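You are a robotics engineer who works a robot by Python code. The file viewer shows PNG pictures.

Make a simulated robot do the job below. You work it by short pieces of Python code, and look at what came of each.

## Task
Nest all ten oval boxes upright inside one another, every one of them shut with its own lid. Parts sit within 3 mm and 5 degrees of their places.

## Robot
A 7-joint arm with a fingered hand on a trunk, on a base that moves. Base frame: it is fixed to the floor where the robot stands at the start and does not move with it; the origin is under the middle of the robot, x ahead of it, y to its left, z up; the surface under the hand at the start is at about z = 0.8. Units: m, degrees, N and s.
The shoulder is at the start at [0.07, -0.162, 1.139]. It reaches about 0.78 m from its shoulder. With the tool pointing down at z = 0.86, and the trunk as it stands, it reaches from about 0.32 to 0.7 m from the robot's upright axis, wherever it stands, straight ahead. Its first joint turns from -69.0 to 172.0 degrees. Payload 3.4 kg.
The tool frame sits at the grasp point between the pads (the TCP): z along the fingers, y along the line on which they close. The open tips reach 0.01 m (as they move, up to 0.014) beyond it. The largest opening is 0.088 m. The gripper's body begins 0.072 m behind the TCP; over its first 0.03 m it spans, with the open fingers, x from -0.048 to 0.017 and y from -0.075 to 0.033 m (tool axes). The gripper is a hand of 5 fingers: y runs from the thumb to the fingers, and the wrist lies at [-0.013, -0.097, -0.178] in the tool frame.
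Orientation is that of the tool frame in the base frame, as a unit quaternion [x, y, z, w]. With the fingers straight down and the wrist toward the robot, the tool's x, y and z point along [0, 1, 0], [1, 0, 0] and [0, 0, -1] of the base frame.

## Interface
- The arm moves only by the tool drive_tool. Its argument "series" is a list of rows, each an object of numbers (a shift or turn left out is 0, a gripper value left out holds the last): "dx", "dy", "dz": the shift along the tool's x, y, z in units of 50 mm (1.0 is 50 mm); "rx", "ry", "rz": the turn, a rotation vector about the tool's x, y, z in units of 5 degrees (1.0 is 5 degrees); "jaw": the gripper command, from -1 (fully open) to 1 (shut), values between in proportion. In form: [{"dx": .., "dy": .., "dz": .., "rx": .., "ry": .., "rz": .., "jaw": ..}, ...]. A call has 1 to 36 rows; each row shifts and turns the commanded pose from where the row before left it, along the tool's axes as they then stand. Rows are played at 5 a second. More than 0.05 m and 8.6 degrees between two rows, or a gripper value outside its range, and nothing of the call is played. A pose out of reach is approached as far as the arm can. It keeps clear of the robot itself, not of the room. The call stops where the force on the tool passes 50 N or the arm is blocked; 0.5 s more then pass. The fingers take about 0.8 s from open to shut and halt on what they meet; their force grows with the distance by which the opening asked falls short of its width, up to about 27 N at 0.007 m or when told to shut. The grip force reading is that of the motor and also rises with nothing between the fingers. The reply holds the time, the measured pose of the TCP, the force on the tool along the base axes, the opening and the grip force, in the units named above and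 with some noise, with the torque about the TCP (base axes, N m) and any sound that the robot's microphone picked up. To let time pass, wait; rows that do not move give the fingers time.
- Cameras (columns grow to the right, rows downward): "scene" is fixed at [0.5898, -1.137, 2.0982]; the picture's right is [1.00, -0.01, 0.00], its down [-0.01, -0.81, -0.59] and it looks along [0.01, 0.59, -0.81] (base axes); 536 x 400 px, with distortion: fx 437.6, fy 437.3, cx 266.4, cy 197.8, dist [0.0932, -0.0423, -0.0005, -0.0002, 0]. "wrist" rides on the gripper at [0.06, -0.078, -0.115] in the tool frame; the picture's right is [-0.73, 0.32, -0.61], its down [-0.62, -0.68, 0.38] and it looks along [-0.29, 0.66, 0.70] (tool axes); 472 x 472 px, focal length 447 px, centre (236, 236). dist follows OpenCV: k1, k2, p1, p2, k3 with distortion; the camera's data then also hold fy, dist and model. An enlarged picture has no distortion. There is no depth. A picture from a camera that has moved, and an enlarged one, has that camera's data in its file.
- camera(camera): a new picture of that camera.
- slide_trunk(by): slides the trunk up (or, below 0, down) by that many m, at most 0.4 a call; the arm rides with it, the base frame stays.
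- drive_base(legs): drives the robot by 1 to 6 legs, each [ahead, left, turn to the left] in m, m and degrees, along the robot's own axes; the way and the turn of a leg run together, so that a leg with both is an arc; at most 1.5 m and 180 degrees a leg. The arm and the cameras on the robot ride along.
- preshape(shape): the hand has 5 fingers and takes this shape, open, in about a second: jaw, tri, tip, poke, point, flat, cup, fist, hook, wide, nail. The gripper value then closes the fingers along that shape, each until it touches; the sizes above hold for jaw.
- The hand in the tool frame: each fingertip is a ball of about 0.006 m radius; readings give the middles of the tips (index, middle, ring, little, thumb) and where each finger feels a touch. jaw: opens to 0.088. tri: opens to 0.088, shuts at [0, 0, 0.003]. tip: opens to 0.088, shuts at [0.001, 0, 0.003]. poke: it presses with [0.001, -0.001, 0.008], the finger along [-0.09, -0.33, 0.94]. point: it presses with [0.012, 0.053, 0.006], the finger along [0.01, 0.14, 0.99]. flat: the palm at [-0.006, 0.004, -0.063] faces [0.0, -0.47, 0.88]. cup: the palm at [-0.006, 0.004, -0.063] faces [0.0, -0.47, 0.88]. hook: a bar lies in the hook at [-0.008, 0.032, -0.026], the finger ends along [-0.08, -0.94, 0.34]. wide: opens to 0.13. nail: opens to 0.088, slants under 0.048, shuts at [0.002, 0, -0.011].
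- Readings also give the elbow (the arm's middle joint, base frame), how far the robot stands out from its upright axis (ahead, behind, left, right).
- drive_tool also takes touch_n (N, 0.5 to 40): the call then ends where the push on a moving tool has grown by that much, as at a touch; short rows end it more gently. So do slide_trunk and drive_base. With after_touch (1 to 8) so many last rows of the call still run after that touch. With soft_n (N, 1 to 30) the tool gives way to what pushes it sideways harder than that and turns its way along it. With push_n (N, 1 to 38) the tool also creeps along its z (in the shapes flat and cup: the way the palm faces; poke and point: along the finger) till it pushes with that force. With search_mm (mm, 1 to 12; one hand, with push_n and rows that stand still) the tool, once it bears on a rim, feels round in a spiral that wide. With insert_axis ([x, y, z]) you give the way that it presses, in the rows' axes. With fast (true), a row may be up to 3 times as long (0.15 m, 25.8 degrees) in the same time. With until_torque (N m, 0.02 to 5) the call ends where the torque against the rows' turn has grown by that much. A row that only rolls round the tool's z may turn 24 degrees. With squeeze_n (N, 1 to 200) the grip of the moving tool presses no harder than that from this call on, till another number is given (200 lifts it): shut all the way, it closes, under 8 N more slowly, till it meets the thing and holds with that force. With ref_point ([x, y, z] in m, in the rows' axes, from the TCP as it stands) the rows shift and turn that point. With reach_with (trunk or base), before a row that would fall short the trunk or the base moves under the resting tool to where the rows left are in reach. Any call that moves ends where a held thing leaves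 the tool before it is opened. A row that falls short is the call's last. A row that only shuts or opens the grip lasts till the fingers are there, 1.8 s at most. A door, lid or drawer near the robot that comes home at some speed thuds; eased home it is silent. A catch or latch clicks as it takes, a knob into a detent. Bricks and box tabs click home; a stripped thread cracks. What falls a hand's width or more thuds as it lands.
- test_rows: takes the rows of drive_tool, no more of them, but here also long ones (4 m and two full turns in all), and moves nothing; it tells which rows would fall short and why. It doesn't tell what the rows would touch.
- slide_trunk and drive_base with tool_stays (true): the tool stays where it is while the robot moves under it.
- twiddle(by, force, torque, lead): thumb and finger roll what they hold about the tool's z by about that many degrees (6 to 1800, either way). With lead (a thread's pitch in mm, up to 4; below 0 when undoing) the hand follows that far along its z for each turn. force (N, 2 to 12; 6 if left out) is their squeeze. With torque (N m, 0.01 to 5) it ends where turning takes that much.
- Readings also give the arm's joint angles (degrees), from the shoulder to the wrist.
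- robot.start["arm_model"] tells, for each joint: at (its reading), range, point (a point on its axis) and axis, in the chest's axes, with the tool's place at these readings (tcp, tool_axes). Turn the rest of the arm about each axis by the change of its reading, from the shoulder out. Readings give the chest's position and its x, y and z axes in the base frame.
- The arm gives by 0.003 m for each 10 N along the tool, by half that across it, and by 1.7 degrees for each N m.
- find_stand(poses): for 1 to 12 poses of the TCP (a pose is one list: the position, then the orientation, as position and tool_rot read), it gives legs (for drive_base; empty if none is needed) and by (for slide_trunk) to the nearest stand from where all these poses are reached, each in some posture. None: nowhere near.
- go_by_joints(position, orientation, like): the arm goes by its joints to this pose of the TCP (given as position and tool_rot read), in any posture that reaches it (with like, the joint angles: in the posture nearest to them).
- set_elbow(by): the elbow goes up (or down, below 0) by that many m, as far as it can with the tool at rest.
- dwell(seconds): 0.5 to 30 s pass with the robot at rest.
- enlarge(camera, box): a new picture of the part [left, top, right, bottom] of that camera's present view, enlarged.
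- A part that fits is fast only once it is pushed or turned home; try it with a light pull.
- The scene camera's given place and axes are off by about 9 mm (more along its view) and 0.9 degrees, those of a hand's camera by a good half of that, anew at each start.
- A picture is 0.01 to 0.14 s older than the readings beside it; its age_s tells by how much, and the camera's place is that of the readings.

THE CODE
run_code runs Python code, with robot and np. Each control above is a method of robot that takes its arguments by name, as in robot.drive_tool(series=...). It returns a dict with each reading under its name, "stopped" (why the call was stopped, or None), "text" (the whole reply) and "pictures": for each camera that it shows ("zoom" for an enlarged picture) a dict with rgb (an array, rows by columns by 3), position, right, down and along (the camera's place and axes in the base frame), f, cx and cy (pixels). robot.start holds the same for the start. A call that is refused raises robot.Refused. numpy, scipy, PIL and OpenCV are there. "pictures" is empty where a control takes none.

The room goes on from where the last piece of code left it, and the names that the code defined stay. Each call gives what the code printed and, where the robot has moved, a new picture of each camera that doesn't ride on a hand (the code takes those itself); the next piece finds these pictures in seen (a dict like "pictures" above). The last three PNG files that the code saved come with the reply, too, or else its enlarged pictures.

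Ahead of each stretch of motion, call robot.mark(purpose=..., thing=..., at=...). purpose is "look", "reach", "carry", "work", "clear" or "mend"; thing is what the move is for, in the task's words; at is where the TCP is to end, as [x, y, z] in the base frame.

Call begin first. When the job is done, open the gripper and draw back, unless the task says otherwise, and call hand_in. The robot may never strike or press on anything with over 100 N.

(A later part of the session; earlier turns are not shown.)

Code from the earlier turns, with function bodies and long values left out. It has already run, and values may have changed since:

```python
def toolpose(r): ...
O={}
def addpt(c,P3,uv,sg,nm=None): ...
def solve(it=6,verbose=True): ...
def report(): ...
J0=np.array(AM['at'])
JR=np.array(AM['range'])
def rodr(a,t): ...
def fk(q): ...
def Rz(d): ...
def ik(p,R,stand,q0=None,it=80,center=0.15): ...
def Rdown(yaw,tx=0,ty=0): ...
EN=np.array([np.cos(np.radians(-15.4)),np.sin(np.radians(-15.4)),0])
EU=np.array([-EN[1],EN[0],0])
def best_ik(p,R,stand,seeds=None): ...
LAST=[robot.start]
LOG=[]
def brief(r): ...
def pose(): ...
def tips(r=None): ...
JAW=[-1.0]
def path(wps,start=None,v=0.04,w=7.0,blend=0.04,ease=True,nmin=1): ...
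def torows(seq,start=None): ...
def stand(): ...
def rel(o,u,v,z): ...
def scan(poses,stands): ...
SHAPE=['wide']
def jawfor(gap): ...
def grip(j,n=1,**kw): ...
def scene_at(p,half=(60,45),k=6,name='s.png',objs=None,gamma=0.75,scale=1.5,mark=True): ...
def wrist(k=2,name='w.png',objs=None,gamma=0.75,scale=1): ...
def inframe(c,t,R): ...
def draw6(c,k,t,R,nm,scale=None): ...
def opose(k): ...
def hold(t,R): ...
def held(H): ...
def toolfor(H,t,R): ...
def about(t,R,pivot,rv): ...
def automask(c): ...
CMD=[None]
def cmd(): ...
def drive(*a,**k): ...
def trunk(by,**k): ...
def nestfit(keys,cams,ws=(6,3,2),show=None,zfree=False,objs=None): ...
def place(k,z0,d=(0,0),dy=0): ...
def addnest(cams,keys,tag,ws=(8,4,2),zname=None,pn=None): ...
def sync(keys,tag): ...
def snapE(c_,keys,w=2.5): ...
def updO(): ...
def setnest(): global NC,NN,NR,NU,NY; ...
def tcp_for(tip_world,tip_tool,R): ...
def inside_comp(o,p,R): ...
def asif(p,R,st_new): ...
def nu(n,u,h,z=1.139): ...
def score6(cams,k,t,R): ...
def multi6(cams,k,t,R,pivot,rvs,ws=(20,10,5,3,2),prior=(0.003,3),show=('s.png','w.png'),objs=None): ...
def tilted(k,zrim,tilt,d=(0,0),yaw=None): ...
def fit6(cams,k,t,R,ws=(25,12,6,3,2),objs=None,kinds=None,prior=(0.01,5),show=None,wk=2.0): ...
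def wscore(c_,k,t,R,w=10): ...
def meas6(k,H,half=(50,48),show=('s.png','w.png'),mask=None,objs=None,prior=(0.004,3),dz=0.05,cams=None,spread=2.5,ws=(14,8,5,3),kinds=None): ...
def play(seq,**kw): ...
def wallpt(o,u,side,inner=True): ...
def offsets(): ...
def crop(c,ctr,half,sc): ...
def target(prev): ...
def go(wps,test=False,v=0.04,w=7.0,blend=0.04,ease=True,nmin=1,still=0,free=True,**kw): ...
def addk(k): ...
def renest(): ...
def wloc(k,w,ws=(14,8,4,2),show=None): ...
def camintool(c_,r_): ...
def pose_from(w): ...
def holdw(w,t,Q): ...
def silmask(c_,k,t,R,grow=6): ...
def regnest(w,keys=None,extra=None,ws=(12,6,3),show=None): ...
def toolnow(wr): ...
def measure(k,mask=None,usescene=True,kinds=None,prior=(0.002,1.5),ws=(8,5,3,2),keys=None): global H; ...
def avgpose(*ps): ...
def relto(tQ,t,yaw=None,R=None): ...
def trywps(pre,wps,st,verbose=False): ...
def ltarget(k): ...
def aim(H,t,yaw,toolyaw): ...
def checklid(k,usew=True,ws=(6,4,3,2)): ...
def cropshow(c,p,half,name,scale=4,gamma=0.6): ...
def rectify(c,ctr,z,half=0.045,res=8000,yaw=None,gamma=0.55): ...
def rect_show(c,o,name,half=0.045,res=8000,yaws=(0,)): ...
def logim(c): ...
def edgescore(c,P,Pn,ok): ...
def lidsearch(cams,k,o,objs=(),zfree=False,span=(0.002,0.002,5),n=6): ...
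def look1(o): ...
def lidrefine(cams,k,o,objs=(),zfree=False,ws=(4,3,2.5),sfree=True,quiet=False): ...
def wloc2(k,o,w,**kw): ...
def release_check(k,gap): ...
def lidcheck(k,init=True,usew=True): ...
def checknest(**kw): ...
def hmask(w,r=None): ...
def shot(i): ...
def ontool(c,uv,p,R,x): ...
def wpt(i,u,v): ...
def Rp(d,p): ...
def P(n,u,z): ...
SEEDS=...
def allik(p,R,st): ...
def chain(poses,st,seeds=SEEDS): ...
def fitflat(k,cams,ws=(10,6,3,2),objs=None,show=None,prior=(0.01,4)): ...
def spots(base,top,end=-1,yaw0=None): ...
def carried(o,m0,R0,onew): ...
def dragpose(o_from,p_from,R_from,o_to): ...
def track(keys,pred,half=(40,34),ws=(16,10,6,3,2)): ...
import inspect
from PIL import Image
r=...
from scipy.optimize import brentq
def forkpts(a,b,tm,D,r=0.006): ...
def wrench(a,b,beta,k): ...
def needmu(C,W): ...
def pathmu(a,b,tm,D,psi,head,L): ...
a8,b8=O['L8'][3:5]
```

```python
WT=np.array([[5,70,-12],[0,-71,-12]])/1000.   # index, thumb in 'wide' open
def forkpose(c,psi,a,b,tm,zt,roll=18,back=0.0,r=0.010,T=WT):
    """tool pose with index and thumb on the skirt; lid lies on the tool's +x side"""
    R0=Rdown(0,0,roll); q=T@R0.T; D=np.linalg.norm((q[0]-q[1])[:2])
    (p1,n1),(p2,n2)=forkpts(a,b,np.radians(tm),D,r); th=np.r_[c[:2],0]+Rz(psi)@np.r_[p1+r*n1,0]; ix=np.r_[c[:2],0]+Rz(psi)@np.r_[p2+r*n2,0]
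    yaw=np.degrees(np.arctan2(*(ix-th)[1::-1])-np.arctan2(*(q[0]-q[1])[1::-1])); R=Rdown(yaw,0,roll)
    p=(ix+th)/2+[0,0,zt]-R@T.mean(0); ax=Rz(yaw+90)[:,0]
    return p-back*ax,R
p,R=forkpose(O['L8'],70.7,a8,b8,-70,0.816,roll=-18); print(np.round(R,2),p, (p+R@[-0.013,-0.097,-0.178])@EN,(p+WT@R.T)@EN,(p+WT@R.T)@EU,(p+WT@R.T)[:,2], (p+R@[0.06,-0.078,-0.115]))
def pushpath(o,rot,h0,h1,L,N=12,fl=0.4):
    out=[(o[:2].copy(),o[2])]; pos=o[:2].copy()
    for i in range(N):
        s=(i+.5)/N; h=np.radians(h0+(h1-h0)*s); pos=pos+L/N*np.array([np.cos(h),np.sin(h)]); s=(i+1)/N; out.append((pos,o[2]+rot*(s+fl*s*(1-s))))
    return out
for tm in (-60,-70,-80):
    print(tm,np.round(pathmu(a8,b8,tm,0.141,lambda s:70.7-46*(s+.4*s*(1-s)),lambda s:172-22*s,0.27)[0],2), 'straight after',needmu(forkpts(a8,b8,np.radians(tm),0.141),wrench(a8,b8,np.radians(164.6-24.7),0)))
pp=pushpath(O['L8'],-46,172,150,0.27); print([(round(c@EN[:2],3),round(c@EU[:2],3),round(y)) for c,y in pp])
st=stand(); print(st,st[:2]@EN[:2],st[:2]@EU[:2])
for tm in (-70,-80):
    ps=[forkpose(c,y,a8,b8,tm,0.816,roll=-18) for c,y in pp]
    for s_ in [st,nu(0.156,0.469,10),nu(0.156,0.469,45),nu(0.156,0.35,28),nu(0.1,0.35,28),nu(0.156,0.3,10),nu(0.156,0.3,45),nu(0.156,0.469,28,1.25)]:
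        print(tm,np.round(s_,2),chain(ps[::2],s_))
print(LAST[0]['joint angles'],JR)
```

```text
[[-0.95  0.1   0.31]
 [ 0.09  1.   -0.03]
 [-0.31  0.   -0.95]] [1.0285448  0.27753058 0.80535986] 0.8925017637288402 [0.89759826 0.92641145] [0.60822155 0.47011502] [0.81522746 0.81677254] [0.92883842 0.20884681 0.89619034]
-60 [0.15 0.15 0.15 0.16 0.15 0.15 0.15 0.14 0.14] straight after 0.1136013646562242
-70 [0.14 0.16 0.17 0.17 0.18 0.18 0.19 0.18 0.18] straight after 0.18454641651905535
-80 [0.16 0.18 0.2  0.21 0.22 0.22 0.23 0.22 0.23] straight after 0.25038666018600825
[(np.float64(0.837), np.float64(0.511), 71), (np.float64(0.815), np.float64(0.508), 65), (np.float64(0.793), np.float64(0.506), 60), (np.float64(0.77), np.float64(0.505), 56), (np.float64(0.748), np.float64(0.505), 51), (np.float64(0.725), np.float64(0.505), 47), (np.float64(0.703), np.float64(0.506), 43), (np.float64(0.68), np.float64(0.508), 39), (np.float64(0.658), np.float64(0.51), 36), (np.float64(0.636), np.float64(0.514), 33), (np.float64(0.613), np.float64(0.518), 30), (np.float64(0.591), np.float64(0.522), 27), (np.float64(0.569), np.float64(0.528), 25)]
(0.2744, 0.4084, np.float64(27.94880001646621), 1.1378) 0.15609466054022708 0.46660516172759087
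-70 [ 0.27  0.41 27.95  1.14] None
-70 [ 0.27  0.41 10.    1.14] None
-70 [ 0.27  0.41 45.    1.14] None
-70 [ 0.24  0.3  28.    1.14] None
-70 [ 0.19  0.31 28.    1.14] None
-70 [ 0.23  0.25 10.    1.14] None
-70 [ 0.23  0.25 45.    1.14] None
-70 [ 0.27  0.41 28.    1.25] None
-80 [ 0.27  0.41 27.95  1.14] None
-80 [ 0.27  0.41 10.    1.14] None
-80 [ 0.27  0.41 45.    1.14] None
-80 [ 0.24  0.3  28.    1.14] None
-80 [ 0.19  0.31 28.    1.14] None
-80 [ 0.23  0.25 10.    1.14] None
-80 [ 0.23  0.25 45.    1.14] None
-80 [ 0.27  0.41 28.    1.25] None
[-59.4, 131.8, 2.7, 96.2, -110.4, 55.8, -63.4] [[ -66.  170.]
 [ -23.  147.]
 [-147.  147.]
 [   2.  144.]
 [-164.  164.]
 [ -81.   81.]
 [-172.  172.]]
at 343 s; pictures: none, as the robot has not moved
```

```python
import time
t0=time.time()
def mar(p,R,s_):
    r=allik(p,R,s_); return round(r[0][2]) if r else -1
for roll in (-18,-30):
  ps=[forkpose(c,y,a8,b8,-65,0.816,roll=roll) for c,y in pp]
  for s_ in [(0.156,0.469,28),(0.156,0.469,60),(0.19,0.3,28),(0.19,0.3,60),(0.19,0.45,75),(0.19,0.2,45),(0.19,0.35,90)]:
    for cz in (1.138,1.0):
        print(roll,s_,cz,[mar(*ps[i],nu(*s_,cz)) for i in (0,4,8,12)])
print(time.time()-t0, len(SEEDS))
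```

```text
-18 (0.156, 0.469, 28) 1.138 [-1, 51, 37, 14]
-18 (0.156, 0.469, 28) 1.0 [-1, 33, 28, 4]
-18 (0.156, 0.469, 60) 1.138 [-1, 43, 24, 13]
-18 (0.156, 0.469, 60) 1.0 [4, 24, 10, 1]
-18 (0.19, 0.3, 28) 1.138 [-1, 48, 31, 8]
-18 (0.19, 0.3, 28) 1.0 [-1, 32, 24, 9]
-18 (0.19, 0.3, 60) 1.138 [20, 52, 30, 10]
-18 (0.19, 0.3, 60) 1.0 [21, 41, 20, -1]
-18 (0.19, 0.45, 75) 1.138 [-1, 29, 16, 9]
-18 (0.19, 0.45, 75) 1.0 [8, 15, 3, -1]
-18 (0.19, 0.2, 45) 1.138 [-1, 49, 30, 11]
-18 (0.19, 0.2, 45) 1.0 [-1, 31, 22, 11]
-18 (0.19, 0.35, 90) 1.138 [-1, 16, 4, 10]
-18 (0.19, 0.35, 90) 1.0 [7, 17, -1, -1]
-30 (0.156, 0.469, 28) 1.138 [-1, 61, 32, 11]
-30 (0.156, 0.469, 28) 1.0 [27, 42, 21, -1]
-30 (0.156, 0.469, 60) 1.138 [27, 41, 25, 8]
-30 (0.156, 0.469, 60) 1.0 [23, 21, 9, -1]
-30 (0.19, 0.3, 28) 1.138 [-1, 49, 22, 2]
-30 (0.19, 0.3, 28) 1.0 [38, 33, 19, 4]
-30 (0.19, 0.3, 60) 1.138 [44, 51, 25, -1]
-30 (0.19, 0.3, 60) 1.0 [40, 40, 15, -1]
-30 (0.19, 0.45, 75) 1.138 [19, 20, 11, 6]
-30 (0.19, 0.45, 75) 1.0 [25, 11, -1, -1]
-30 (0.19, 0.2, 45) 1.138 [-1, 49, 20, 3]
-30 (0.19, 0.2, 45) 1.0 [29, 32, 15, 4]
-30 (0.19, 0.35, 90) 1.138 [21, 21, 11, 8]
-30 (0.19, 0.35, 90) 1.0 [23, 8, -1, -1]
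39.16858911514282 9
at 343 s; pictures: none, as the robot has not moved
```

```python
p0,R0=pose()
def plan_push(roll,tm,dz=0,st_=None):
    ps=[forkpose(c,y,a8,b8,tm,0.816,roll=roll) for c,y in pp]
    pa,Ra=forkpose(O['L8'],70.7,a8,b8,tm,0.816,roll=roll,back=0.012)
    pre=[(p0+[0,0,0.05],R0)]
    w=[(pa+[0,0,0.05],Ra),(pa,Ra)]+ps[::2]
    w=[(p-[0,0,dz],R) for p,R in w]
    return trywps(pre,w,st_ or stand(),verbose=True)
for roll,tm,dz,st_ in [(-24,-70,0,None),(-24,-70,-0.05,None),(-24,-70,-0.1,None),(-24,-70,0,nu(0.19,0.44,45)),(-24,-70,0,nu(0.19,0.42,28))]:
    print(roll,tm,dz,st_,plan_push(roll,tm,dz,st_))
```

```text
-24 -70 0 None (24, 'would fall short: row 14, 15, 16, 17 (row 14: joint 1 at its end (1 is at the shoulder); short by 0.014 m and 8.0 degrees; another posture of the arm reaches the last pose; with reach_with the robot looks for a place from which the rows are in reach)')
-24 -70 -0.05 None (24, 'would fall short: row 15, 16, 17 (row 15: joint 1 at its end (1 is at the shoulder); short by 0.009 m and 5.0 degrees; another posture of the arm reaches the last pose; with reach_with the robot looks for a place from which the rows are in reach)')
-24 -70 -0.1 None (24, 'would fall short: row 16, 17, 24 (row 16: joint 1 at its end (1 is at the shoulder); short by 0.01 m and 5.0 degrees; another posture of the arm reaches the last pose; with reach_with the robot looks for a place from which the rows are in reach)')
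-24 -70 0 (np.float64(0.3000228184986768), np.float64(0.3737463155405148), 45, 1.139) (22, 'would fall short: row 15, 22 (row 15: joint 1 at its end (1 is at the shoulder); short by 0.025 m and 1.0 degrees; another posture of the arm reaches the last pose; with reach_with the robot looks for a place from which the rows are in reach)')
-24 -70 0 (np.float64(0.2947116961489406), np.float64(0.3544644074558326), 28, 1.139) (24, 'would fall short: row 14, 15, 16, 17, 24 (row 14: joint 1 at its end (1 is at the shoulder); short by 0.003 m and 2.0 degrees; another posture of the arm reaches the last pose; with reach_with the robot looks for a place from which the rows are in reach)')
at 343 s; pictures: scene
```

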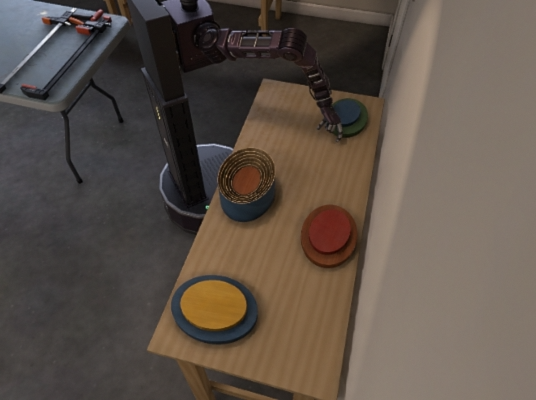

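```python
np.set_printoptions(suppress=True,linewidth=200)
print(J0, robot.start['arm_model'])
def lst(p,R,s_,n=3):
    rs=allik(p,R,s_); seen_=[]
    for r in rs:
        if all(np.abs(r[0]-q).max()>25 for q in seen_): seen_.append(r[0]); print('    ',np.round(r[0]),'m %.0f'%r[2],'elbow n %.2f u %.2f z %.2f'%(r[3][3]@EN,r[3][3]@EU,r[3][3][2]))
        if len(seen_)>=n: break
ps=[forkpose(c,y,a8,b8,-70,0.816,roll=-24) for c,y in pp]
for s_ in [nu(0.156,0.467,28,1.05),nu(0.19,0.44,45),nu(0.19,0.35,55),nu(0.17,0.4,45,1.08)]:
    print(np.round(s_,3))
    for i in (0,6,12): print('  ',i); lst(*ps[i],s_)
print('pick'); 
for s_ in [nu(0.0,0.7,15,1.3),nu(0.0,0.6,15,1.3),nu(-0.05,0.6,-15,1.3),nu(0.0,0.7,15,1.14)]:
    print(np.round(s_,3)); lst(P(0.375,0.47,0.84),Rp(16,0),s_)
print('lay')
for s_ in [nu(0.04,0.1,15,1.3),nu(0.04,0.1,-15,1.3)]:
    print(np.round(s_,3)); lst(P(0.543,-0.04,0.925),Rp(76,16),s_)
```

```text
[ 122.59   25.27  -97.37   90.34  -94.1    80.79 -114.35] {'at': [122.59, 25.27, -97.37, 90.34, -94.1, 80.79, -114.35], 'range': [[-66.0, 170.0], [-23.0, 147.0], [-147.0, 147.0], [2.0, 144.0], [-164.0, 164.0], [-81.0, 81.0], [-172.0, 172.0]], 'point': [[0.0689, -0.0937, 0.0002], [0.0689, -0.1603, 0.0003], [0.1395, -0.1998, 0.0455], [0.3163, -0.2664, 0.1545], [0.3733, -0.2033, 0.1782], [0.4481, -0.0436, 0.1989], [0.4812, -0.0437, 0.155]], 'axis': [[0.0, -1.0, 0.0012], [0.5394, -0.001, -0.842], [0.7614, -0.4263, 0.4883], [-0.4888, 0.1171, 0.8645], [0.4213, 0.8994, 0.1164], [-0.727, 0.4116, -0.5495], [0.6026, -0.001, -0.798]], 'slides': [False, False, False, False, False, False, False], 'tcp': [0.5451, -0.0312, 0.0211], 'tool_axes': [[0.0, 1.0, -0.0013], [1.0, 0.0, 0.001], [0.001, -0.0013, -1.0]]}
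[ 0.274  0.409 28.     1.05 ]
   0
     [ 81.  52. -95.  29. -42.  57.  76.] m 24 elbow n 0.62 u 0.38 z 1.02
     [  72.   52.  -64.   29.  112.  -62. -100.] m 19 elbow n 0.62 u 0.38 z 1.00
     [ 72.  51. -63.  29. -69.  63.  80.] m 18 elbow n 0.62 u 0.38 z 1.00
   6
     [ 36.  85. -48. 105.  63. -40.  -7.] m 39 elbow n 0.56 u 0.21 z 1.02
     [ 69.  86. -83. 105.  63. -37.  -5.] m 39 elbow n 0.56 u 0.21 z 1.04
     [-35. 107.   6. 105.  58. -21.  14.] m 31 elbow n 0.57 u 0.24 z 1.11
   12
     [ -27.  102.   -1.  142. -155.   63. -117.] m 2 elbow n 0.56 u 0.21 z 1.09
     [  30.   89.  -51.  142. -151.   69. -131.] m 2 elbow n 0.55 u 0.19 z 1.04
     [ -8.  88. -12. 142.  29. -69.  48.] m 2 elbow n 0.55 u 0.19 z 1.03
[ 0.3    0.374 45.     1.139]
   0
     [ 31.  76. -49.  51. -48.  42.  78.] m 39 elbow n 0.65 u 0.33 z 1.07
     [ 20.  71. -25.  51. 117. -47. -97.] m 34 elbow n 0.64 u 0.33 z 1.04
   6
     [ 42. 100. -87. 110.   8. -21.  58.] m 34 elbow n 0.62 u 0.25 z 1.16
     [-36.  50.  35. 110.  48. -51. -22.] m 30 elbow n 0.53 u 0.22 z 0.97
     [  72.  101. -112.  110. -160.   22. -138.] m 4 elbow n 0.61 u 0.24 z 1.14
   12
     [-43.  36.  24. 142.  10. -73.  15.] m 2 elbow n 0.46 u 0.20 z 0.94
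     [ 26.  96. -82. 142.  -4. -69.  84.] m 2 elbow n 0.63 u 0.27 z 1.14
[ 0.276  0.287 55.     1.139]
   0
     [ 16.  74. -25.  49. 120. -42. -93.] m 39 elbow n 0.66 u 0.31 z 1.05
   6
     [ 39. 100. -85. 109.  10. -27.  64.] m 35 elbow n 0.65 u 0.24 z 1.16
     [-35.  50.  35. 109.  40. -53. -10.] m 28 elbow n 0.57 u 0.20 z 0.97
     [  70.  101. -110.  109. -161.   28. -130.] m 3 elbow n 0.64 u 0.23 z 1.14
   12
     [ 29.  92. -79. 139.   6. -76.  85.] m 5 elbow n 0.66 u 0.27 z 1.13
[ 0.27  0.34 45.    1.08]
   0
     [ 68.  75. -86.  47. -44.  45.  83.] m 36 elbow n 0.65 u 0.33 z 1.04
     [ 54.  73. -62.  47. 123. -49. -93.] m 32 elbow n 0.64 u 0.32 z 1.03
     [ 51.  73. -55.  47. -61.  50.  88.] m 31 elbow n 0.64 u 0.32 z 1.02
   6
     [ 46. 100. -76. 110.  43. -28.  25.] m 34 elbow n 0.60 u 0.22 z 1.10
     [-31.  61.  33. 110.  51. -56. -13.] m 25 elbow n 0.56 u 0.20 z 0.95
     [  27.  102.  -61.  110. -141.   25. -147.] m 23 elbow n 0.61 u 0.22 z 1.12
   12
     [  61.   97.  -95.  144. -162.   72. -113.] m 0 elbow n 0.61 u 0.22 z 1.08
     [  26.   98.  -63.  144. -163.   70. -108.] m 0 elbow n 0.61 u 0.23 z 1.10
     [-44.  66.  25. 144.  21. -81.  41.] m 0 elbow n 0.56 u 0.19 z 0.98
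pick
[ 0.186  0.675 15.     1.3  ]
     [-24.  73. -68.  96. -82. -56. -26.] m 25 elbow n 0.25 u 0.33 z 1.19
     [-47.  10.  35.  96. -81.  34. -85.] m 19 elbow n -0.00 u 0.43 z 1.08
     [-50.  15.  29.  96. 108. -27.  92.] m 16 elbow n 0.01 u 0.41 z 1.09
[ 0.159  0.578 15.     1.3  ]
     [-27.  63. -52. 107. -68. -47. -54.] m 34 elbow n 0.23 u 0.24 z 1.15
     [ -2.  68. -85. 107. -64. -59. -48.] m 22 elbow n 0.28 u 0.26 z 1.16
     [-46.   9.  19. 107.  70. -19. 123.] m 20 elbow n -0.01 u 0.35 z 1.07
[  0.111   0.592 -15.      1.3  ]
     [ 28.  52. -89.  99. -42. -28. -80.] m 45 elbow n 0.12 u 0.22 z 1.11
     [-16.   8.   2.  99.  48. -41. 127.] m 31 elbow n -0.04 u 0.40 z 1.00
     [ -16.   17.   -7.   99. -133.   34.  -42.] m 31 elbow n -0.03 u 0.35 z 1.01
[ 0.186  0.675 15.     1.14 ]
     [ -6. 103. -95. 129. -79. -65. -29.] m 15 elbow n 0.30 u 0.33 z 1.18
     [  29.  105. -122.  129.  -81.  -55.  -31.] m 15 elbow n 0.26 u 0.31 z 1.19
     [  56.  114. -140.  129.  -84.  -41.  -34.] m 7 elbow n 0.20 u 0.29 z 1.18
lay
[ 0.065  0.086 15.     1.3  ]
     [  41.   85.  -89.   85.  -32.   38. -107.] m 43 elbow n 0.37 u -0.25 z 1.26
     [  15.   84.  -59.   85.  -37.   40. -103.] m 41 elbow n 0.36 u -0.25 z 1.25
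     [  8.  84. -51.  85. 141. -41.  78.] m 23 elbow n 0.36 u -0.25 z 1.25
[  0.065   0.086 -15.      1.3  ]
     [ 59.  47. -87.  70. -62.  55. -86.] m 26 elbow n 0.31 u -0.26 z 1.18
     [ 51.  46. -72.  70. 107. -62.  97.] m 19 elbow n 0.30 u -0.26 z 1.16
     [ 84.  -7. 136.  70. -85. -78.  20.] m 3 elbow n 0.42 u -0.04 z 1.25
at 343 s; pictures: none, as the robot has not moved
```

```python
print(LAST[0]['stands out'],LAST[0]['elbow'],LAST[0]['trunk travel left (down, up)'])
def fkw(q,s_):
    t,Rt,pts,ax=fk(np.array(q,float)); B=Rz(s_[2]); o=np.array([s_[0],s_[1],s_[3]]); return B@t+o,B@Rt,pts@B.T+o
def jsim(q0,q1,s_,N=8):
    for s in np.linspace(0,1,N+1):
        t,R,pts=fkw(q0+(q1-q0)*s,s_); print('  tcp n %.3f u %.3f z %.3f'%(t@EN,t@EU,t[2]),'zax',np.round([R[:,2]@EN,R[:,2]@EU,R[2,2]],2),'yaw %.0f'%np.degrees(np.arctan2(R[1,1],R[0,1])),'wrist',np.round([pts[5]@EN,pts[5]@EU,pts[5][2]],2),'elbow',np.round([pts[3]@EN,pts[3]@EU,pts[3][2]],2))
st=stand(); s1=(*st[:3],1.06)
pa,Ra=forkpose(O['L8'],70.7,a8,b8,-70,0.816,roll=-24,back=0.012)
qn=np.array(LAST[0]['joint angles']); q0=ik(p0+[0,0,0.09],R0,s1,q0=qn,center=0)[0]; print(np.round(q0))
ph=pa+[0,0,0.09]-0.04*EN
q1=ik(ph,Ra,s1,q0=[60,65,-80,45,-50,45,78],center=0.05)[0]; print(np.round(q1))
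jsim(q0,q1,s1)
q=q1
for p,R in [(pa+[0,0,.04],Ra),(pa,Ra)]+ps:
    q,e,m,pts=ik(p,R,s1,q0=q,it=40); print(np.round(q),round(e,4),round(m),np.round([pts[3]@EN,pts[3]@EU,pts[3][2]],2))
```

```text
[0.478, 0.261, 0.261, 0.557] [0.6879, 0.1904, 1.2195] [-0.624, 0.316]
[-26. 134.  -6. 103. -96.  67. -85.]
[ 87.  64. -83.  55. -64.  59.  98.]
  tcp n 0.781 u 0.380 z 0.916 zax [-0.13 -0.3  -0.95] yaw -42 wrist [0.71 0.46 1.09] elbow [0.56 0.32 1.24]
  tcp n 0.808 u 0.329 z 0.931 zax [ 0.06  0.11 -0.99] yaw -74 wrist [0.74 0.39 1.11] elbow [0.54 0.25 1.22]
  tcp n 0.827 u 0.288 z 0.922 zax [ 0.35  0.35 -0.87] yaw -103 wrist [0.75 0.32 1.11] elbow [0.53 0.21 1.19]
  tcp n 0.840 u 0.268 z 0.895 zax [ 0.6   0.38 -0.71] yaw -134 wrist [0.76 0.27 1.08] elbow [0.52 0.18 1.14]
  tcp n 0.852 u 0.277 z 0.859 zax [ 0.74  0.27 -0.62] yaw -178 wrist [0.77 0.26 1.05] elbow [0.53 0.18 1.1 ]
  tcp n 0.864 u 0.317 z 0.830 zax [ 0.76  0.13 -0.64] yaw 140 wrist [0.79 0.28 1.02] elbow [0.55 0.19 1.06]
  tcp n 0.876 u 0.383 z 0.821 zax [ 0.68  0.05 -0.73] yaw 115 wrist [0.82 0.32 1.  ] elbow [0.57 0.22 1.03]
  tcp n 0.886 u 0.463 z 0.842 zax [ 0.55  0.03 -0.83] yaw 99 wrist [0.84 0.38 1.02] elbow [0.6  0.27 1.03]
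  tcp n 0.891 u 0.543 z 0.896 zax [ 0.4   0.07 -0.91] yaw 85 wrist [0.85 0.44 1.06] elbow [0.62 0.32 1.05]
[ 83.  44. -79.  12. -56.  68.  72.] 0.0016 10 [0.62 0.42 1.04]
[ 78.  41. -75.   5. -55.  67.  66.] 0.0076 3 [0.62 0.44 1.02]
[ 89.  14. -71.   2. -56.  81.  35.] 0.4587 0 [0.57 0.57 1.06]
[ 170.  -23.  -34.    2.  -20.   81. -172.] 1.2518 0 [0.24 0.51 1.34]
[ 170.  -23.  -10.    2.    4.   81. -151.] 1.3594 0 [0.25 0.5  1.34]
[170. -18.  -4.   2.  10.  81. -53.] 1.3903 0 [0.27 0.48 1.35]
[170.  16.  16.   2.  29.  81.  93.] 1.1711 0 [0.4  0.35 1.36]
[170. -10. -41.   2. -27.  81. 132.] 1.2045 0 [0.29 0.47 1.36]
[170. -23.   3.   2.  16.  81. 102.] 1.3745 0 [0.25 0.5  1.35]
[170.  41. -29.   2. -16.  81. 172.] 1.2255 0 [0.46 0.27 1.3 ]
[170. -23. -21.   2.  -8.  81. -10.] 1.3487 0 [0.24 0.51 1.34]
[170.   4.  20.   2.  32.  81.  88.] 1.1194 0 [0.36 0.39 1.37]
[170.   0.  -9.   2.   2.  81. 140.] 1.3409 0 [0.33 0.42 1.37]
[170.  30.   2.   2.  13.  81. 172.] 1.1821 0 [0.44 0.3  1.33]
[170.   0.  13.   2.  23.  81. 172.] 1.1749 0 [0.34 0.41 1.37]
at 343 s; pictures: none, as the robot has not moved
```

```python
s2=nu(0.185,0.43,48,1.138)
pa,Ra=forkpose(O['L8'],70.7,a8,b8,-70,0.816,roll=-24,back=0.012)
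for dz in (0,-0.03):
    s_=(*s2[:3],1.138+dz); lst(pa,Ra,s_)
pl=p0+[0,0,0.14]; Rl=Rdown(-15,0,-10)
q0=ik(pl,Rl,st,q0=qn,center=0)[0]; print(np.round(q0))
ph=pa+[0,0,0.13]-0.05*EN
for seed in ([31,76,-49,51,-48,42,78],[-10,100,-20,70,-60,30,70],[40,95,-70,70,-60,30,70]):
    q1=ik(ph,Ra,s2,q0=seed,center=0.0)[0]; print(np.round(q1))
    jsim(q0,q1,s2,N=6)
    q=q1
    for p,R in [(pa+[0,0,.04],Ra),(pa,Ra)]+ps[:10:3]:
        q,e,m,pts=ik(p,R,s2,q0=q,it=40); print(np.round(q),round(e,4),round(m),np.round([pts[3]@EN,pts[3]@EU,pts[3][2]],2))
```

```text
[ 32.  73. -45.  41. -48.  47.  74.] m 34 elbow n 0.65 u 0.36 z 1.06
     [  31.   73.  -42.   41.  130.  -48. -105.] m 33 elbow n 0.65 u 0.36 z 1.05
     [  85.   72. -143.   41. -164.  -42. -131.] m 0 elbow n 0.67 u 0.39 z 1.11
     [ 23.  75. -28.  47. 120. -50. -97.] m 31 elbow n 0.65 u 0.34 z 1.03
     [  39.   79.  -56.   47.  136.  -45. -103.] m 28 elbow n 0.66 u 0.34 z 1.05
[ -13.  129.  -23.  112. -114.   41.  -92.]
[ 28.  99. -48.  78. -46.  38.  96.]
  tcp n 0.802 u 0.563 z 0.967 zax [ 0.06 -0.16 -0.98] yaw 5 wrist [0.7  0.55 1.14] elbow [0.61 0.37 1.31]
  tcp n 0.825 u 0.563 z 0.974 zax [-0.03  0.34 -0.94] yaw -34 wrist [0.73 0.52 1.15] elbow [0.61 0.34 1.3 ]
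  tcp n 0.855 u 0.556 z 0.982 zax [ 0.19  0.69 -0.7 ] yaw -69 wrist [0.76 0.5  1.15] elbow [0.62 0.32 1.28]
  tcp n 0.882 u 0.540 z 0.981 zax [ 0.55  0.69 -0.48] yaw -117 wrist [0.78 0.47 1.15] elbow [0.62 0.3  1.25]
  tcp n 0.896 u 0.523 z 0.968 zax [ 0.78  0.41 -0.46] yaw 157 wrist [0.8  0.46 1.14] elbow [0.63 0.29 1.23]
  tcp n 0.893 u 0.522 z 0.948 zax [ 0.73  0.13 -0.67] yaw 114 wrist [0.82 0.44 1.12] elbow [0.63 0.28 1.2 ]
  tcp n 0.881 u 0.543 z 0.936 zax [ 0.4   0.07 -0.91] yaw 85 wrist [0.84 0.44 1.1 ] elbow [0.64 0.28 1.17]
[ 34.  79. -48.  49. -49.  47.  81.] 0.0 34 [0.65 0.34 1.08]
[ 34.  74. -49.  41. -46.  47.  74.] 0.0 34 [0.65 0.36 1.06]
[ 29.  77. -49.  49. -42.  42.  75.] 0.0 39 [0.65 0.34 1.07]
[ 11.  96. -56.  85. -20.   6.  81.] 0.0 51 [0.64 0.29 1.15]
[ 15. 103. -68. 109. -11. -20.  84.] 0.0 35 [0.63 0.28 1.18]
[ 15. 104. -72. 127.  -7. -44.  87.] 0.0 17 [0.63 0.28 1.19]
[  9. 104. -37.  78. -31.  34.  88.]
  tcp n 0.802 u 0.563 z 0.967 zax [ 0.06 -0.16 -0.98] yaw 5 wrist [0.7  0.55 1.14] elbow [0.61 0.37 1.31]
  tcp n 0.816 u 0.569 z 0.965 zax [-0.07  0.32 -0.95] yaw -33 wrist [0.73 0.53 1.15] elbow [0.62 0.35 1.3 ]
  tcp n 0.841 u 0.569 z 0.969 zax [ 0.13  0.68 -0.72] yaw -68 wrist [0.76 0.51 1.14] elbow [0.62 0.33 1.28]
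  tcp n 0.867 u 0.558 z 0.969 zax [ 0.48  0.7  -0.52] yaw -118 wrist [0.78 0.49 1.14] elbow [0.63 0.32 1.26]
  tcp n 0.884 u 0.542 z 0.959 zax [ 0.74  0.45 -0.5 ] yaw 162 wrist [0.8  0.47 1.13] elbow [0.63 0.31 1.24]
  tcp n 0.886 u 0.534 z 0.944 zax [ 0.71  0.15 -0.69] yaw 116 wrist [0.82 0.45 1.12] elbow [0.63 0.3  1.22]
  tcp n 0.881 u 0.543 z 0.936 zax [ 0.4   0.07 -0.91] yaw 85 wrist [0.84 0.44 1.1 ] elbow [0.64 0.3  1.2 ]
[ 23.  76. -28.  49. -60.  51.  84.] 0.0 30 [0.65 0.34 1.07]
[ 26.  71. -32.  41. -58.  50.  77.] 0.0 31 [0.65 0.36 1.05]
[ 20.  75. -33.  49. -52.  44.  79.] 0.0 37 [0.65 0.34 1.06]
[  5.  97. -52.  85. -10.   5.  72.] 0.0 50 [0.64 0.3  1.15]
[ 27. 102. -77. 109.  -4. -20.  75.] 0.0 35 [0.63 0.27 1.18]
[ 24. 104. -79. 127.  -5. -44.  84.] 0.0 17 [0.63 0.27 1.18]
[ 45.  98. -61.  78. -52.  41. 100.]
  tcp n 0.802 u 0.563 z 0.967 zax [ 0.06 -0.16 -0.98] yaw 5 wrist [0.7  0.55 1.14] elbow [0.61 0.37 1.31]
  tcp n 0.831 u 0.555 z 0.980 zax [-0.    0.35 -0.94] yaw -35 wrist [0.74 0.51 1.15] elbow [0.61 0.33 1.3 ]
  tcp n 0.864 u 0.541 z 0.990 zax [ 0.24  0.69 -0.68] yaw -70 wrist [0.76 0.48 1.16] elbow [0.61 0.3  1.27]
  tcp n 0.891 u 0.520 z 0.987 zax [ 0.59  0.67 -0.45] yaw -118 wrist [0.79 0.46 1.15] elbow [0.62 0.28 1.25]
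  tcp n 0.903 u 0.505 z 0.969 zax [ 0.81  0.38 -0.45] yaw 153 wrist [0.81 0.44 1.13] elbow [0.62 0.27 1.22]
  tcp n 0.897 u 0.511 z 0.947 zax [ 0.74  0.11 -0.67] yaw 112 wrist [0.82 0.43 1.12] elbow [0.63 0.27 1.19]
  tcp n 0.881 u 0.543 z 0.936 zax [ 0.4   0.07 -0.91] yaw 85 wrist [0.84 0.44 1.1 ] elbow [0.64 0.28 1.16]
[ 45.  80. -64.  49. -41.  45.  78.] 0.0 36 [0.66 0.34 1.09]
[ 41.  75. -63.  41. -37.  45.  71.] 0.0 36 [0.66 0.36 1.07]
[ 37.  79. -62.  49. -35.  40.  72.] 0.0 41 [0.65 0.34 1.08]
[ 17.  96. -61.  85. -28.   6.  89.] 0.0 51 [0.64 0.29 1.15]
[  5. 104. -61. 109. -17. -21.  92.] 0.0 35 [0.64 0.29 1.19]
[  6. 105. -65. 127.  -9. -45.  91.] 0.0 17 [0.63 0.29 1.19]
at 343 s; pictures: none, as the robot has not moved
```

```python
WR=np.array([[0,-71,-12],[-23,72,-14]])/1000.   # thumb, ring
def forkpose2(c,psi,a,b,tm,zt,roll=0,back=0.0,r=0.009,T=WR):
    """lid lies on the tool's -x side; T[0] is the contact farther round (ccw)"""
    R0=Rdown(0,0,roll); q=T@R0.T; D=np.linalg.norm((q[0]-q[1])[:2])
    (p1,n1),(p2,n2)=forkpts(a,b,np.radians(tm),D,r); A=np.r_[c[:2],0]+Rz(psi)@np.r_[p2+r*n2,0]; B=np.r_[c[:2],0]+Rz(psi)@np.r_[p1+r*n1,0]
    yaw=np.degrees(np.arctan2(*(A-B)[1::-1])-np.arctan2(*(q[0]-q[1])[1::-1])); R=Rdown(yaw,0,roll)
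    p=(A+B)/2+[0,0,zt]-R@T.mean(0); d=(A-B)/np.linalg.norm(A-B); ax=np.array([-d[1],d[0],0])
    return p-back*ax,R
for tm in (-15,-30,-45,-55):
    p,R=forkpose2(O['L8'],70.7,a8,b8,tm,0.816); print(tm,'yaw %.0f'%np.degrees(np.arctan2(R[1,1],R[0,1])),np.round((p+WR@R.T)@EN,3),np.round((p+WR@R.T)@EU,3))
    for h0,h1 in((180,150),(195,135),(172,150),(185,165)):
        m,dn,du=pathmu(a8,b8,tm,0.145,lambda s:70.7-46*(s+.3*s*(1-s)),lambda s:h0+(h1-h0)*s,0.30); print('   ',h0,h1,np.round(m,2),round(dn,3),round(du,3),'straight after %.2f'%needmu(forkpts(a8,b8,np.radians(tm),0.145),wrench(a8,b8,np.radians(164.6-24.7),0)))
```

```text
-15 yaw -29 [0.792 0.925] [0.615 0.559]
    180 150 [0.64 0.62 0.6  0.58 0.56 0.55 0.54 0.53 0.53] -0.297 -0.002 straight after 0.05
    195 135 [0.56 0.55 0.55 0.56 0.56 0.57 0.58 0.59 0.61] -0.286 -0.002 straight after 0.05
    172 150 [0.69 0.66 0.63 0.61 0.58 0.57 0.55 0.54 0.53] -0.298 0.019 straight after 0.05
    185 165 [0.61 0.58 0.55 0.53 0.29 0.23 0.19 0.15 0.13] -0.294 -0.054 straight after 0.05
-30 yaw -47 [0.82  0.931] [0.629 0.535]
    180 150 [0.64 0.62 0.27 0.22 0.18 0.16 0.14 0.13 0.11] -0.297 -0.002 straight after 0.01
    195 135 [0.21 0.2  0.19 0.18 0.18 0.18 0.19 0.21 0.61] -0.286 -0.002 straight after 0.01
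    172 150 [0.69 0.66 0.63 0.61 0.22 0.18 0.15 0.13 0.11] -0.298 0.019 straight after 0.01
    185 165 [0.61 0.24 0.19 0.15 0.13 0.11 0.09 0.08 0.06] -0.294 -0.054 straight after 0.01
-45 yaw -62 [0.851 0.932] [0.631 0.511]
    180 150 [0.17 0.15 0.14 0.13 0.12 0.11 0.1  0.09 0.09] -0.297 -0.002 straight after 0.02
    195 135 [0.16 0.15 0.14 0.13 0.12 0.11 0.11 0.1  0.09] -0.286 -0.002 straight after 0.02
    172 150 [0.83 0.16 0.14 0.13 0.12 0.11 0.1  0.1  0.09] -0.298 0.019 straight after 0.02
    185 165 [0.16 0.15 0.14 0.13 0.12 0.11 0.11 0.1  0.09] -0.294 -0.054 straight after 0.02
-55 yaw -72 [0.87  0.931] [0.626 0.494]
    180 150 [0.13 0.14 0.13 0.13 0.13 0.12 0.12 0.12 0.11] -0.297 -0.002 straight after 0.07
    195 135 [0.17 0.16 0.15 0.14 0.13 0.12 0.1  0.09 0.08] -0.286 -0.002 straight after 0.07
    172 150 [0.12 0.12 0.12 0.12 0.12 0.12 0.12 0.11 0.11] -0.298 0.019 straight after 0.07
    185 165 [0.15 0.15 0.15 0.16 0.15 0.15 0.15 0.15 0.14] -0.294 -0.054 straight after 0.07
at 343 s; pictures: none, as the robot has not moved
```

```python
pp=pushpath(O['L8'],-46,188,146,0.26,fl=0.3); print([(round(float(c@EN[:2]),3),round(float(c@EU[:2]),3),round(y)) for c,y in pp])
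tm=-47
ps=[forkpose2(c,y,a8,b8,tm,0.816) for c,y in pp]; pa,Ra=forkpose2(O['L8'],70.7,a8,b8,tm,0.816,back=0.012)
for s_ in [(0.156,0.467,28),(0.15,0.6,28),(0.15,0.6,45),(0.15,0.55,45),(0.15,0.65,15),(0.15,0.72,15),(0.15,0.75,0),(0.15,0.68,28),(0.15,0.6,60)]:
    S_=nu(*s_,1.138); pre=[(p0+[0,0,0.06],R0)]
    print(s_,[mar(*x,S_) for x in [(pa,Ra),ps[6],ps[12]]],trywps(pre,[(pa+[0,0,0.06],Ra),(pa,Ra)]+ps[::2],S_))
```

```text
[(0.837, 0.511, 71), (0.817, 0.503, 66), (0.797, 0.496, 61), (0.776, 0.49, 57), (0.754, 0.486, 52), (0.733, 0.483, 48), (0.711, 0.482, 44), (0.69, 0.482, 41), (0.668, 0.483, 37), (0.646, 0.485, 34), (0.625, 0.489, 30), (0.604, 0.494, 27), (0.583, 0.5, 25)]
(0.156, 0.467, 28) [-1, 15, -1] (14, 'would fall short: row 5, 6, 7, 8 (row 5: joint 1, 2 at its end (1 is at the shoulder); short by 0.041 m and 5.0 degrees; another posture of the arm reaches the last pose; with reach_with the robot looks for a place from which the ')
(0.15, 0.6, 28) [24, 19, 7] (12, 'would fall short: row 4, 5, 6 (row 4: joint 1 at its end (1 is at the shoulder); short by 0.013 m and 2.0 degrees; another posture of the arm reaches the last pose; with reach_with the robot looks for a place from which the rows a')
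(0.15, 0.6, 45) [28, 22, 25] (14, 'would fall short: row 7, 8 (row 7: joint 1 at its end (1 is at the shoulder); short by 0.005 m and 1.0 degrees; another posture of the arm reaches the last pose; with reach_with the robot looks for a place from which the rows are ')
(0.15, 0.55, 45) [26, 21, 22] (14, 'would fall short: row 7, 8 (row 7: joint 1 at its end (1 is at the shoulder); short by 0.022 m and 3.0 degrees; another posture of the arm reaches the last pose; with reach_with the robot looks for a place from which the rows are ')
(0.15, 0.65, 15) [-1, 16, 11] (14, 'would fall short: row 5, 6, 7, 8 (row 5: joint 1, 2 at its end (1 is at the shoulder); short by 0.024 m and 2.0 degrees; another posture of the arm reaches the last pose; with reach_with the robot looks for a place from which the ')
(0.15, 0.72, 15) [19, 19, 9] (13, 'would fall short: row 5, 6, 7 (row 5: joint 1, 2 at its end (1 is at the shoulder); short by 0.039 m and 4.0 degrees; another posture of the arm reaches the last pose; with reach_with the robot looks for a place from which the row')
(0.15, 0.75, 0) [-1, 18, 7] (16, 'would fall short: row 6, 7, 8, 9, 10 (row 6: joint 1, 2 at its end (1 is at the shoulder); short by 0.043 m and 2.0 degrees; another posture of the arm reaches the last pose; with reach_with the robot looks for a place from which ')
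(0.15, 0.68, 28) [28, 21, 18] (12, 'would fall short: row 5, 6 (row 5: joint 1 at its end (1 is at the shoulder); short by 0.028 m and 5.0 degrees; another posture of the arm reaches the last pose; with reach_with the robot looks for a place from which the rows are ')
(0.15, 0.6, 60) [27, 35, 33] (16, 'every row is in reach')
at 343 s; pictures: scene
```

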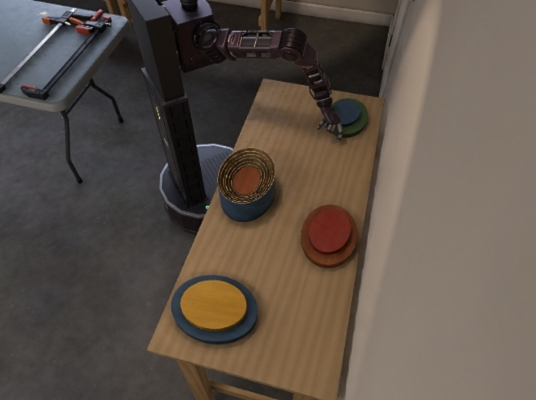

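```python
robot.mark(purpose='reach',thing='lid 8 with lid 5 on it',at=[float(x) for x in pa])
CMD[0]=None
r=go([(p0+[0,0,0.05],R0),(P(0.82,0.50,0.895),Rdown(-50))],v=0.04,blend=0.04)
r=brief(robot.preshape(shape='wide')); SHAPE[0]='wide'; JAW[0]=-1; print(r['fingertips'])
```

```text
t 344.8 stop None p [0.923, 0.2664, 0.8938] yaw -49.7 zaxis [-0.008 -0.007 -1.   ] F [-0.5, -0.2, -0.1] T [0.0, 0.03, 0.03] gap 0.0858 ff 0.1
   q [-55.7, 138.3, 13.4, 89.5, -98.9, 56.3, -58.1] base [0.2748, 0.4103, 27.9] chest [0.2744, 0.4087, 1.1378] {"joints allow a turn about the tool's z of": [40.0, -130.0]}
   rows 7 err mm [-0.3  2.1 -1.2] deg [-0.41  0.46  0.35]
t 345.7 stop None p [0.9241, 0.2659, 0.8937] yaw -49.4 zaxis [-0.008 -0.003 -1.   ] F [-0.1, -0.2, -1.0] T [-0.02, -0.02, -0.02] gap 0.1284 ff 0.1
   q [-55.8, 138.3, 13.4, 89.5, -98.9, 56.3, -58.1] base [0.2748, 0.4103, 27.9] chest [0.2745, 0.4087, 1.1378] 
[[0.0055, 0.0707, -0.0112], [-0.009, 0.0688, -0.0105], [-0.023, 0.0636, -0.0105], [-0.0401, 0.0602, -0.026], [-0.0005, -0.0696, -0.0127]]
at 346 s; pictures: scene
```

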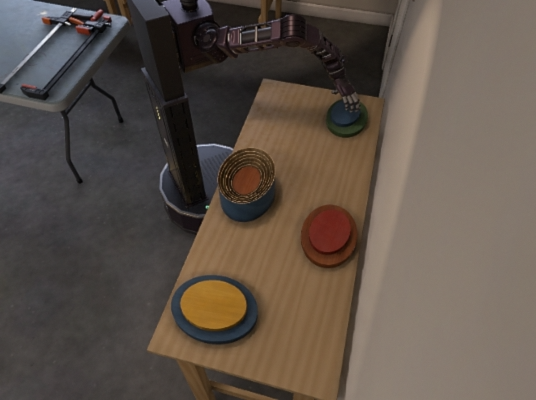

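```python
r=drive(*nu(0.14,0.58,60)[:3],tool_stays=True); print(r['fingertips'],r['elbow'])
p0,R0=pose()
print(trywps([],[(pa+[0,0,0.06],Ra),(pa,Ra)]+ps[::2],stand()))
```

```text
t 350.9 stop None p [0.9228, 0.2672, 0.8937] yaw -49.8 zaxis [-0.006 -0.002 -1.   ] F [0.6, 0.7, -0.7] T [0.0, -0.01, -0.02] gap 0.1294 ff 0.1
   q [2.2, 123.8, -81.2, 95.4, -106.8, 23.8, -57.4] base [0.2861, 0.5246, 60.1] chest [0.2892, 0.5199, 1.1376] 
[[0.0052, 0.0705, -0.0129], [-0.0089, 0.0708, -0.011], [-0.0227, 0.0718, -0.0142], [-0.0377, 0.0663, -0.0325], [0.0, -0.0701, -0.0133]] [0.6982, 0.3678, 1.2847]
(10, 'every row is in reach')
at 351 s; pictures: scene
```

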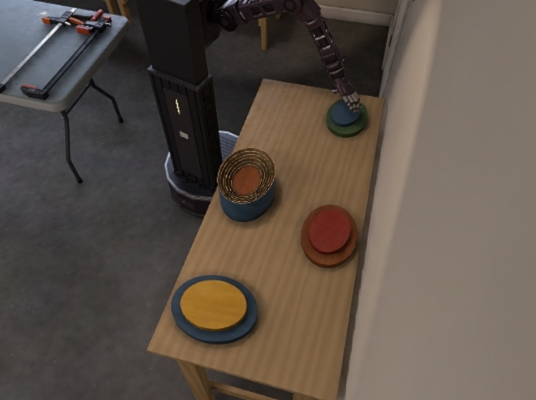

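```python
r=go([(pa+[0,0,0.055],Ra),(pa,Ra)],v=0.03,blend=0.03,still=1)
print(np.round(tips()@EN,3),np.round(tips()@EU,3),np.round(tips()[:,2],3),r.get('touch'))
cw=wrist(name='w.png',objs={k:O[k] for k in('L5','L8')})
c=scene_at(np.r_[O['L8'][:2],0.83],half=(50,40),name='s.png',objs={k:O[k] for k in('L5','L8')},scale=1.5)
```

```text
t 353.7 stop None p [1.0356, 0.321, 0.806] yaw -64.5 zaxis [ 0.002  0.002 -1.   ] F [0.2, 0.2, 0.2] T [0.0, 0.01, 0.01] gap 0.1294 ff 0.1
   q [0.7, 83.2, -29.2, 45.4, -115.4, 63.3, -83.0] base [0.2861, 0.5246, 60.1] chest [0.2897, 0.5218, 1.138] {"joints allow a turn about the tool's z of": [10.0, -40.0]}
   rows 10 err mm [1.5 0.8 3. ] deg [ 0.14 -0.09 -0.2 ]
[0.963 0.953 0.943 0.928 0.867] [0.535 0.525 0.515 0.51  0.637] [0.819 0.817 0.82  0.838 0.819] None
at 354 s; pictures: scene, w.png, s.png
```

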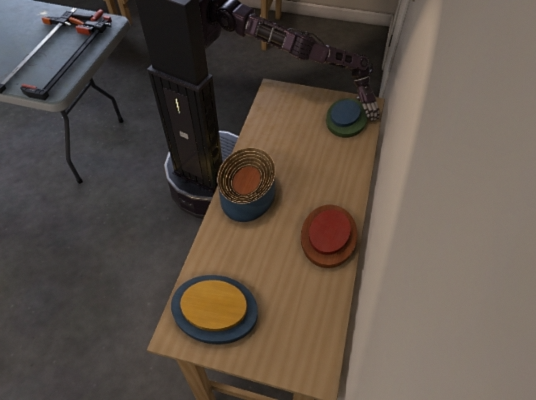

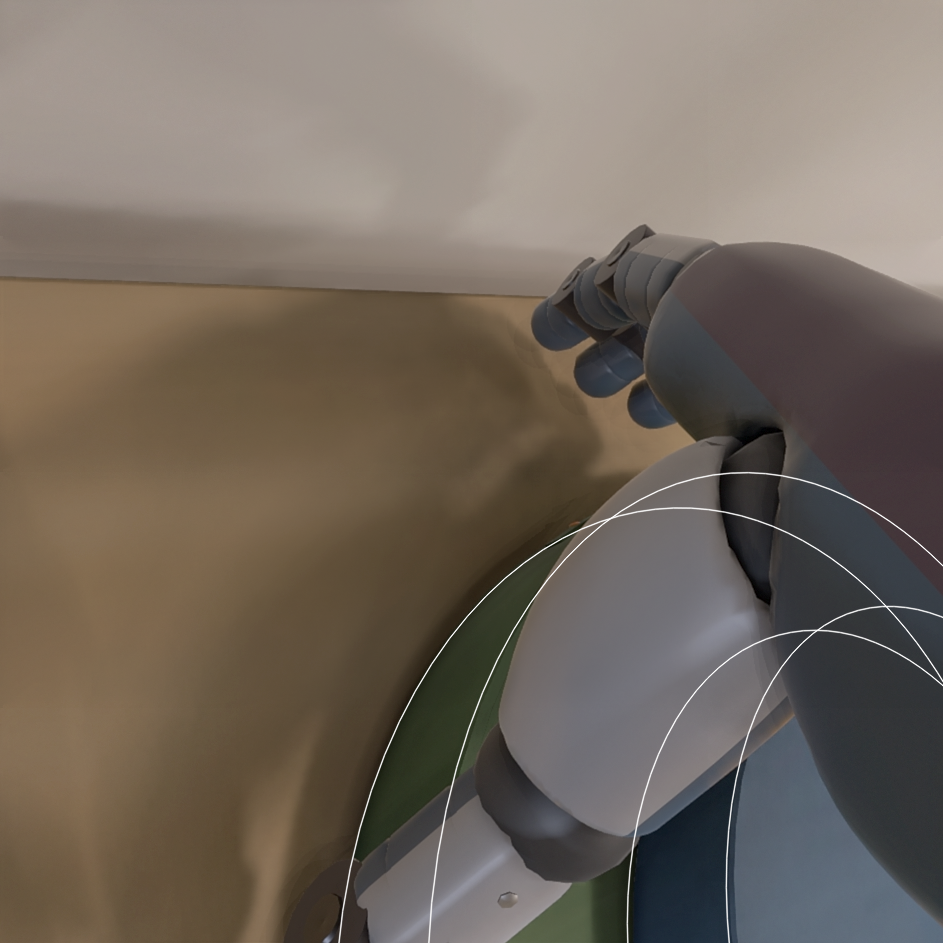

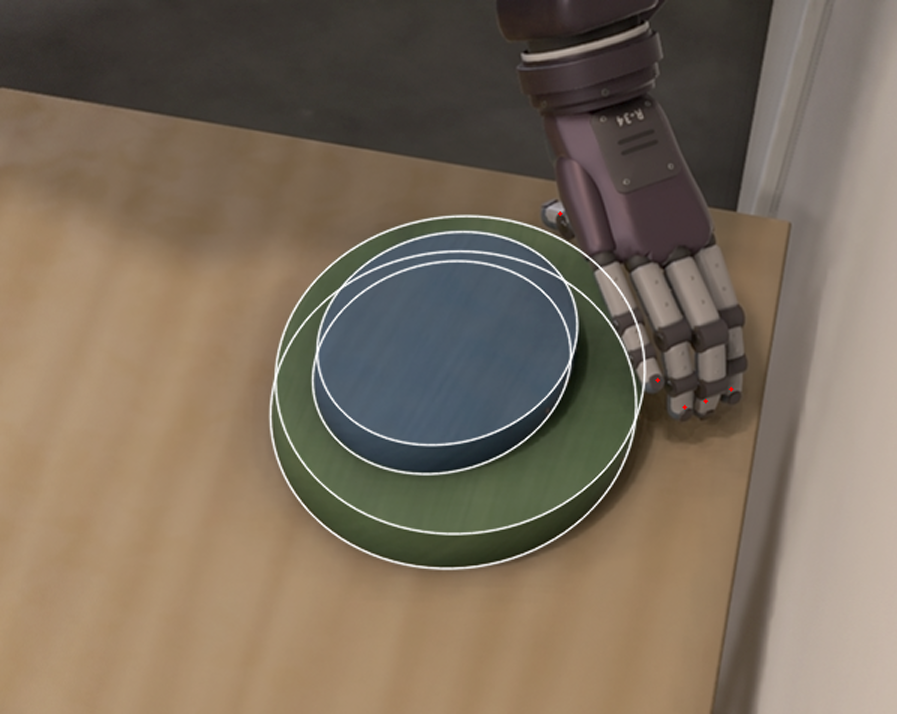

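```python
ps=[forkpose2(c,y,a8,b8,tm,0.8148) for c,y in pp]
robot.mark(purpose='work',thing='lid 8 with lid 5 on it: slide to the table edge',at=[float(x) for x in ps[12][0]])
good={k:O[k].copy() for k in O}
r=go(ps[:7],v=0.014,w=4,blend=0.01,still=2)
print(np.round(tips()[:,2],3),r.get('touch'))
c=track(['L5','L8'],np.r_[pp[6][0],pp[6][1]])
```

```text
t 357.6 stop None p [0.9061, 0.2817, 0.8017] yaw -90.3 zaxis [-0.004  0.002 -1.   ] F [1.0, 0.3, 1.0] T [-0.01, -0.03, 0.01] gap 0.1294 ff 0.0
   q [-17.8, 106.8, -57.7, 80.0, -82.0, 47.7, -41.5] base [0.2861, 0.5246, 60.1] chest [0.2896, 0.5218, 1.1379] {'mean force': [0.18, 0.15, 0.0], "joints allow a turn about the tool's z of": [40.0, -60.0]}
   rows 14 err mm [ 0.2 -0.3 -0.1] deg [0.12 0.23 0.36]
[0.814 0.813 0.816 0.834 0.815] None
L5 score 61.9/180 along 457.7 far 179.5 yaw -29.5 ztop 0.8405
L5 score 61.5/180 along 457.8 far 179.7 yaw -31.7 ztop 0.8405
L5 score 61.5/180 along 457.8 far 179.7 yaw -31.7 ztop 0.8405
== L5 n 0.7118 u 0.4782 yaw 46.0; off plan 8.0 -8.2 mm 10.9 deg
L8 score 63.6/180 along 453.9 far 176.8 yaw -23.0 ztop 0.8223
L8 score 63.6/180 along 453.8 far 177.0 yaw -22.9 ztop 0.8223
L8 score 63.6/180 along 453.8 far 177.0 yaw -22.9 ztop 0.8223
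== L8 n 0.7090 u 0.4743 yaw 53.1; off plan -2.2 -7.5 mm 8.8 deg
at 358 s; pictures: scene, s.png
```

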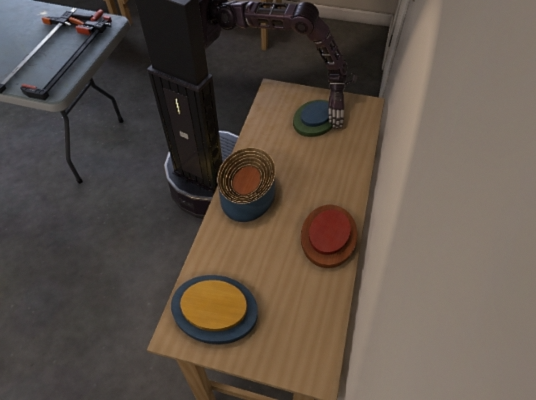

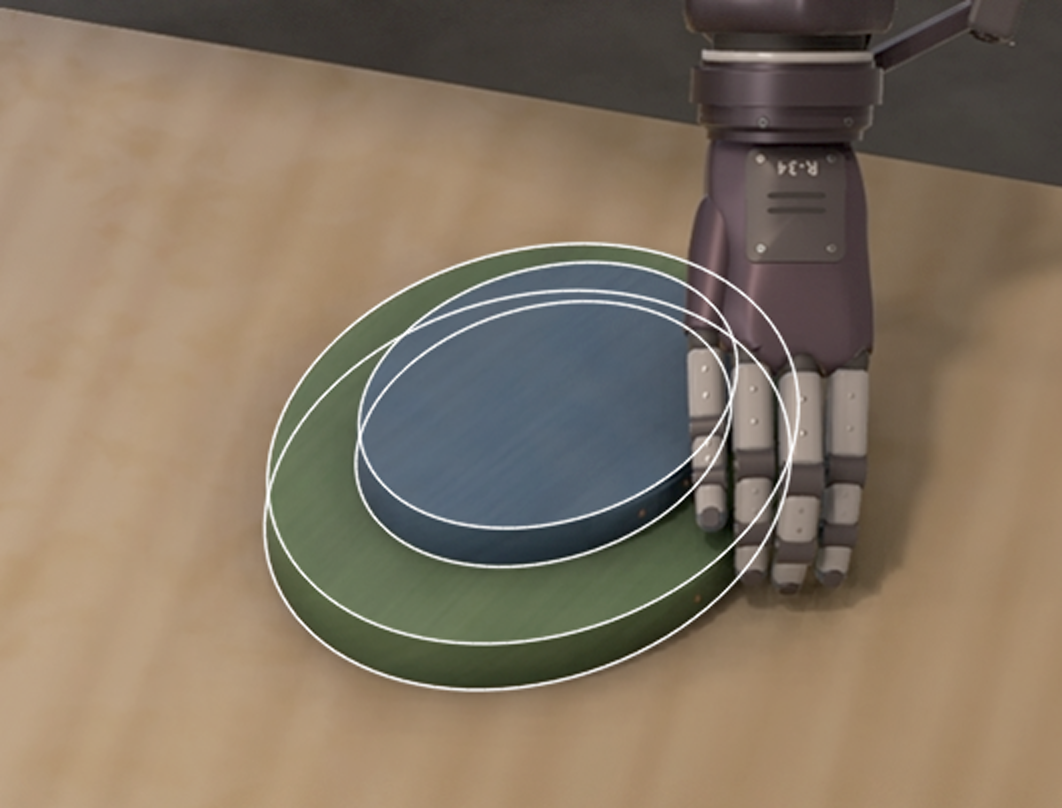

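```python
def rigid(pp,p,R):
    c0,y0=pp[0]; out=[]
    for c,y in pp[1:]:
        Q=Rz(y-y0); q=np.r_[c,0]+Q@(p-np.r_[c0,0]); out.append((q,Q@R))
    return out
pc,Rc=cmd()
pp2=pushpath(O['L8'],-40,161,146,0.225,fl=0.3); print([(round(float(c@EN[:2]),3),round(float(c@EU[:2]),3),round(y)) for c,y in pp2])
w2=rigid(pp2,pc,Rc)
go(w2,test=True,v=0.02,w=5,blend=0.01)
```

```text
[(0.709, 0.474, 53), (0.69, 0.476, 49), (0.672, 0.477, 45), (0.653, 0.48, 41), (0.634, 0.482, 37), (0.616, 0.485, 33), (0.598, 0.489, 30), (0.579, 0.493, 27), (0.561, 0.497, 24), (0.543, 0.501, 21), (0.525, 0.506, 18), (0.507, 0.512, 15), (0.489, 0.518, 13)]
13 every row is in reach
at 358 s; pictures: scene
```

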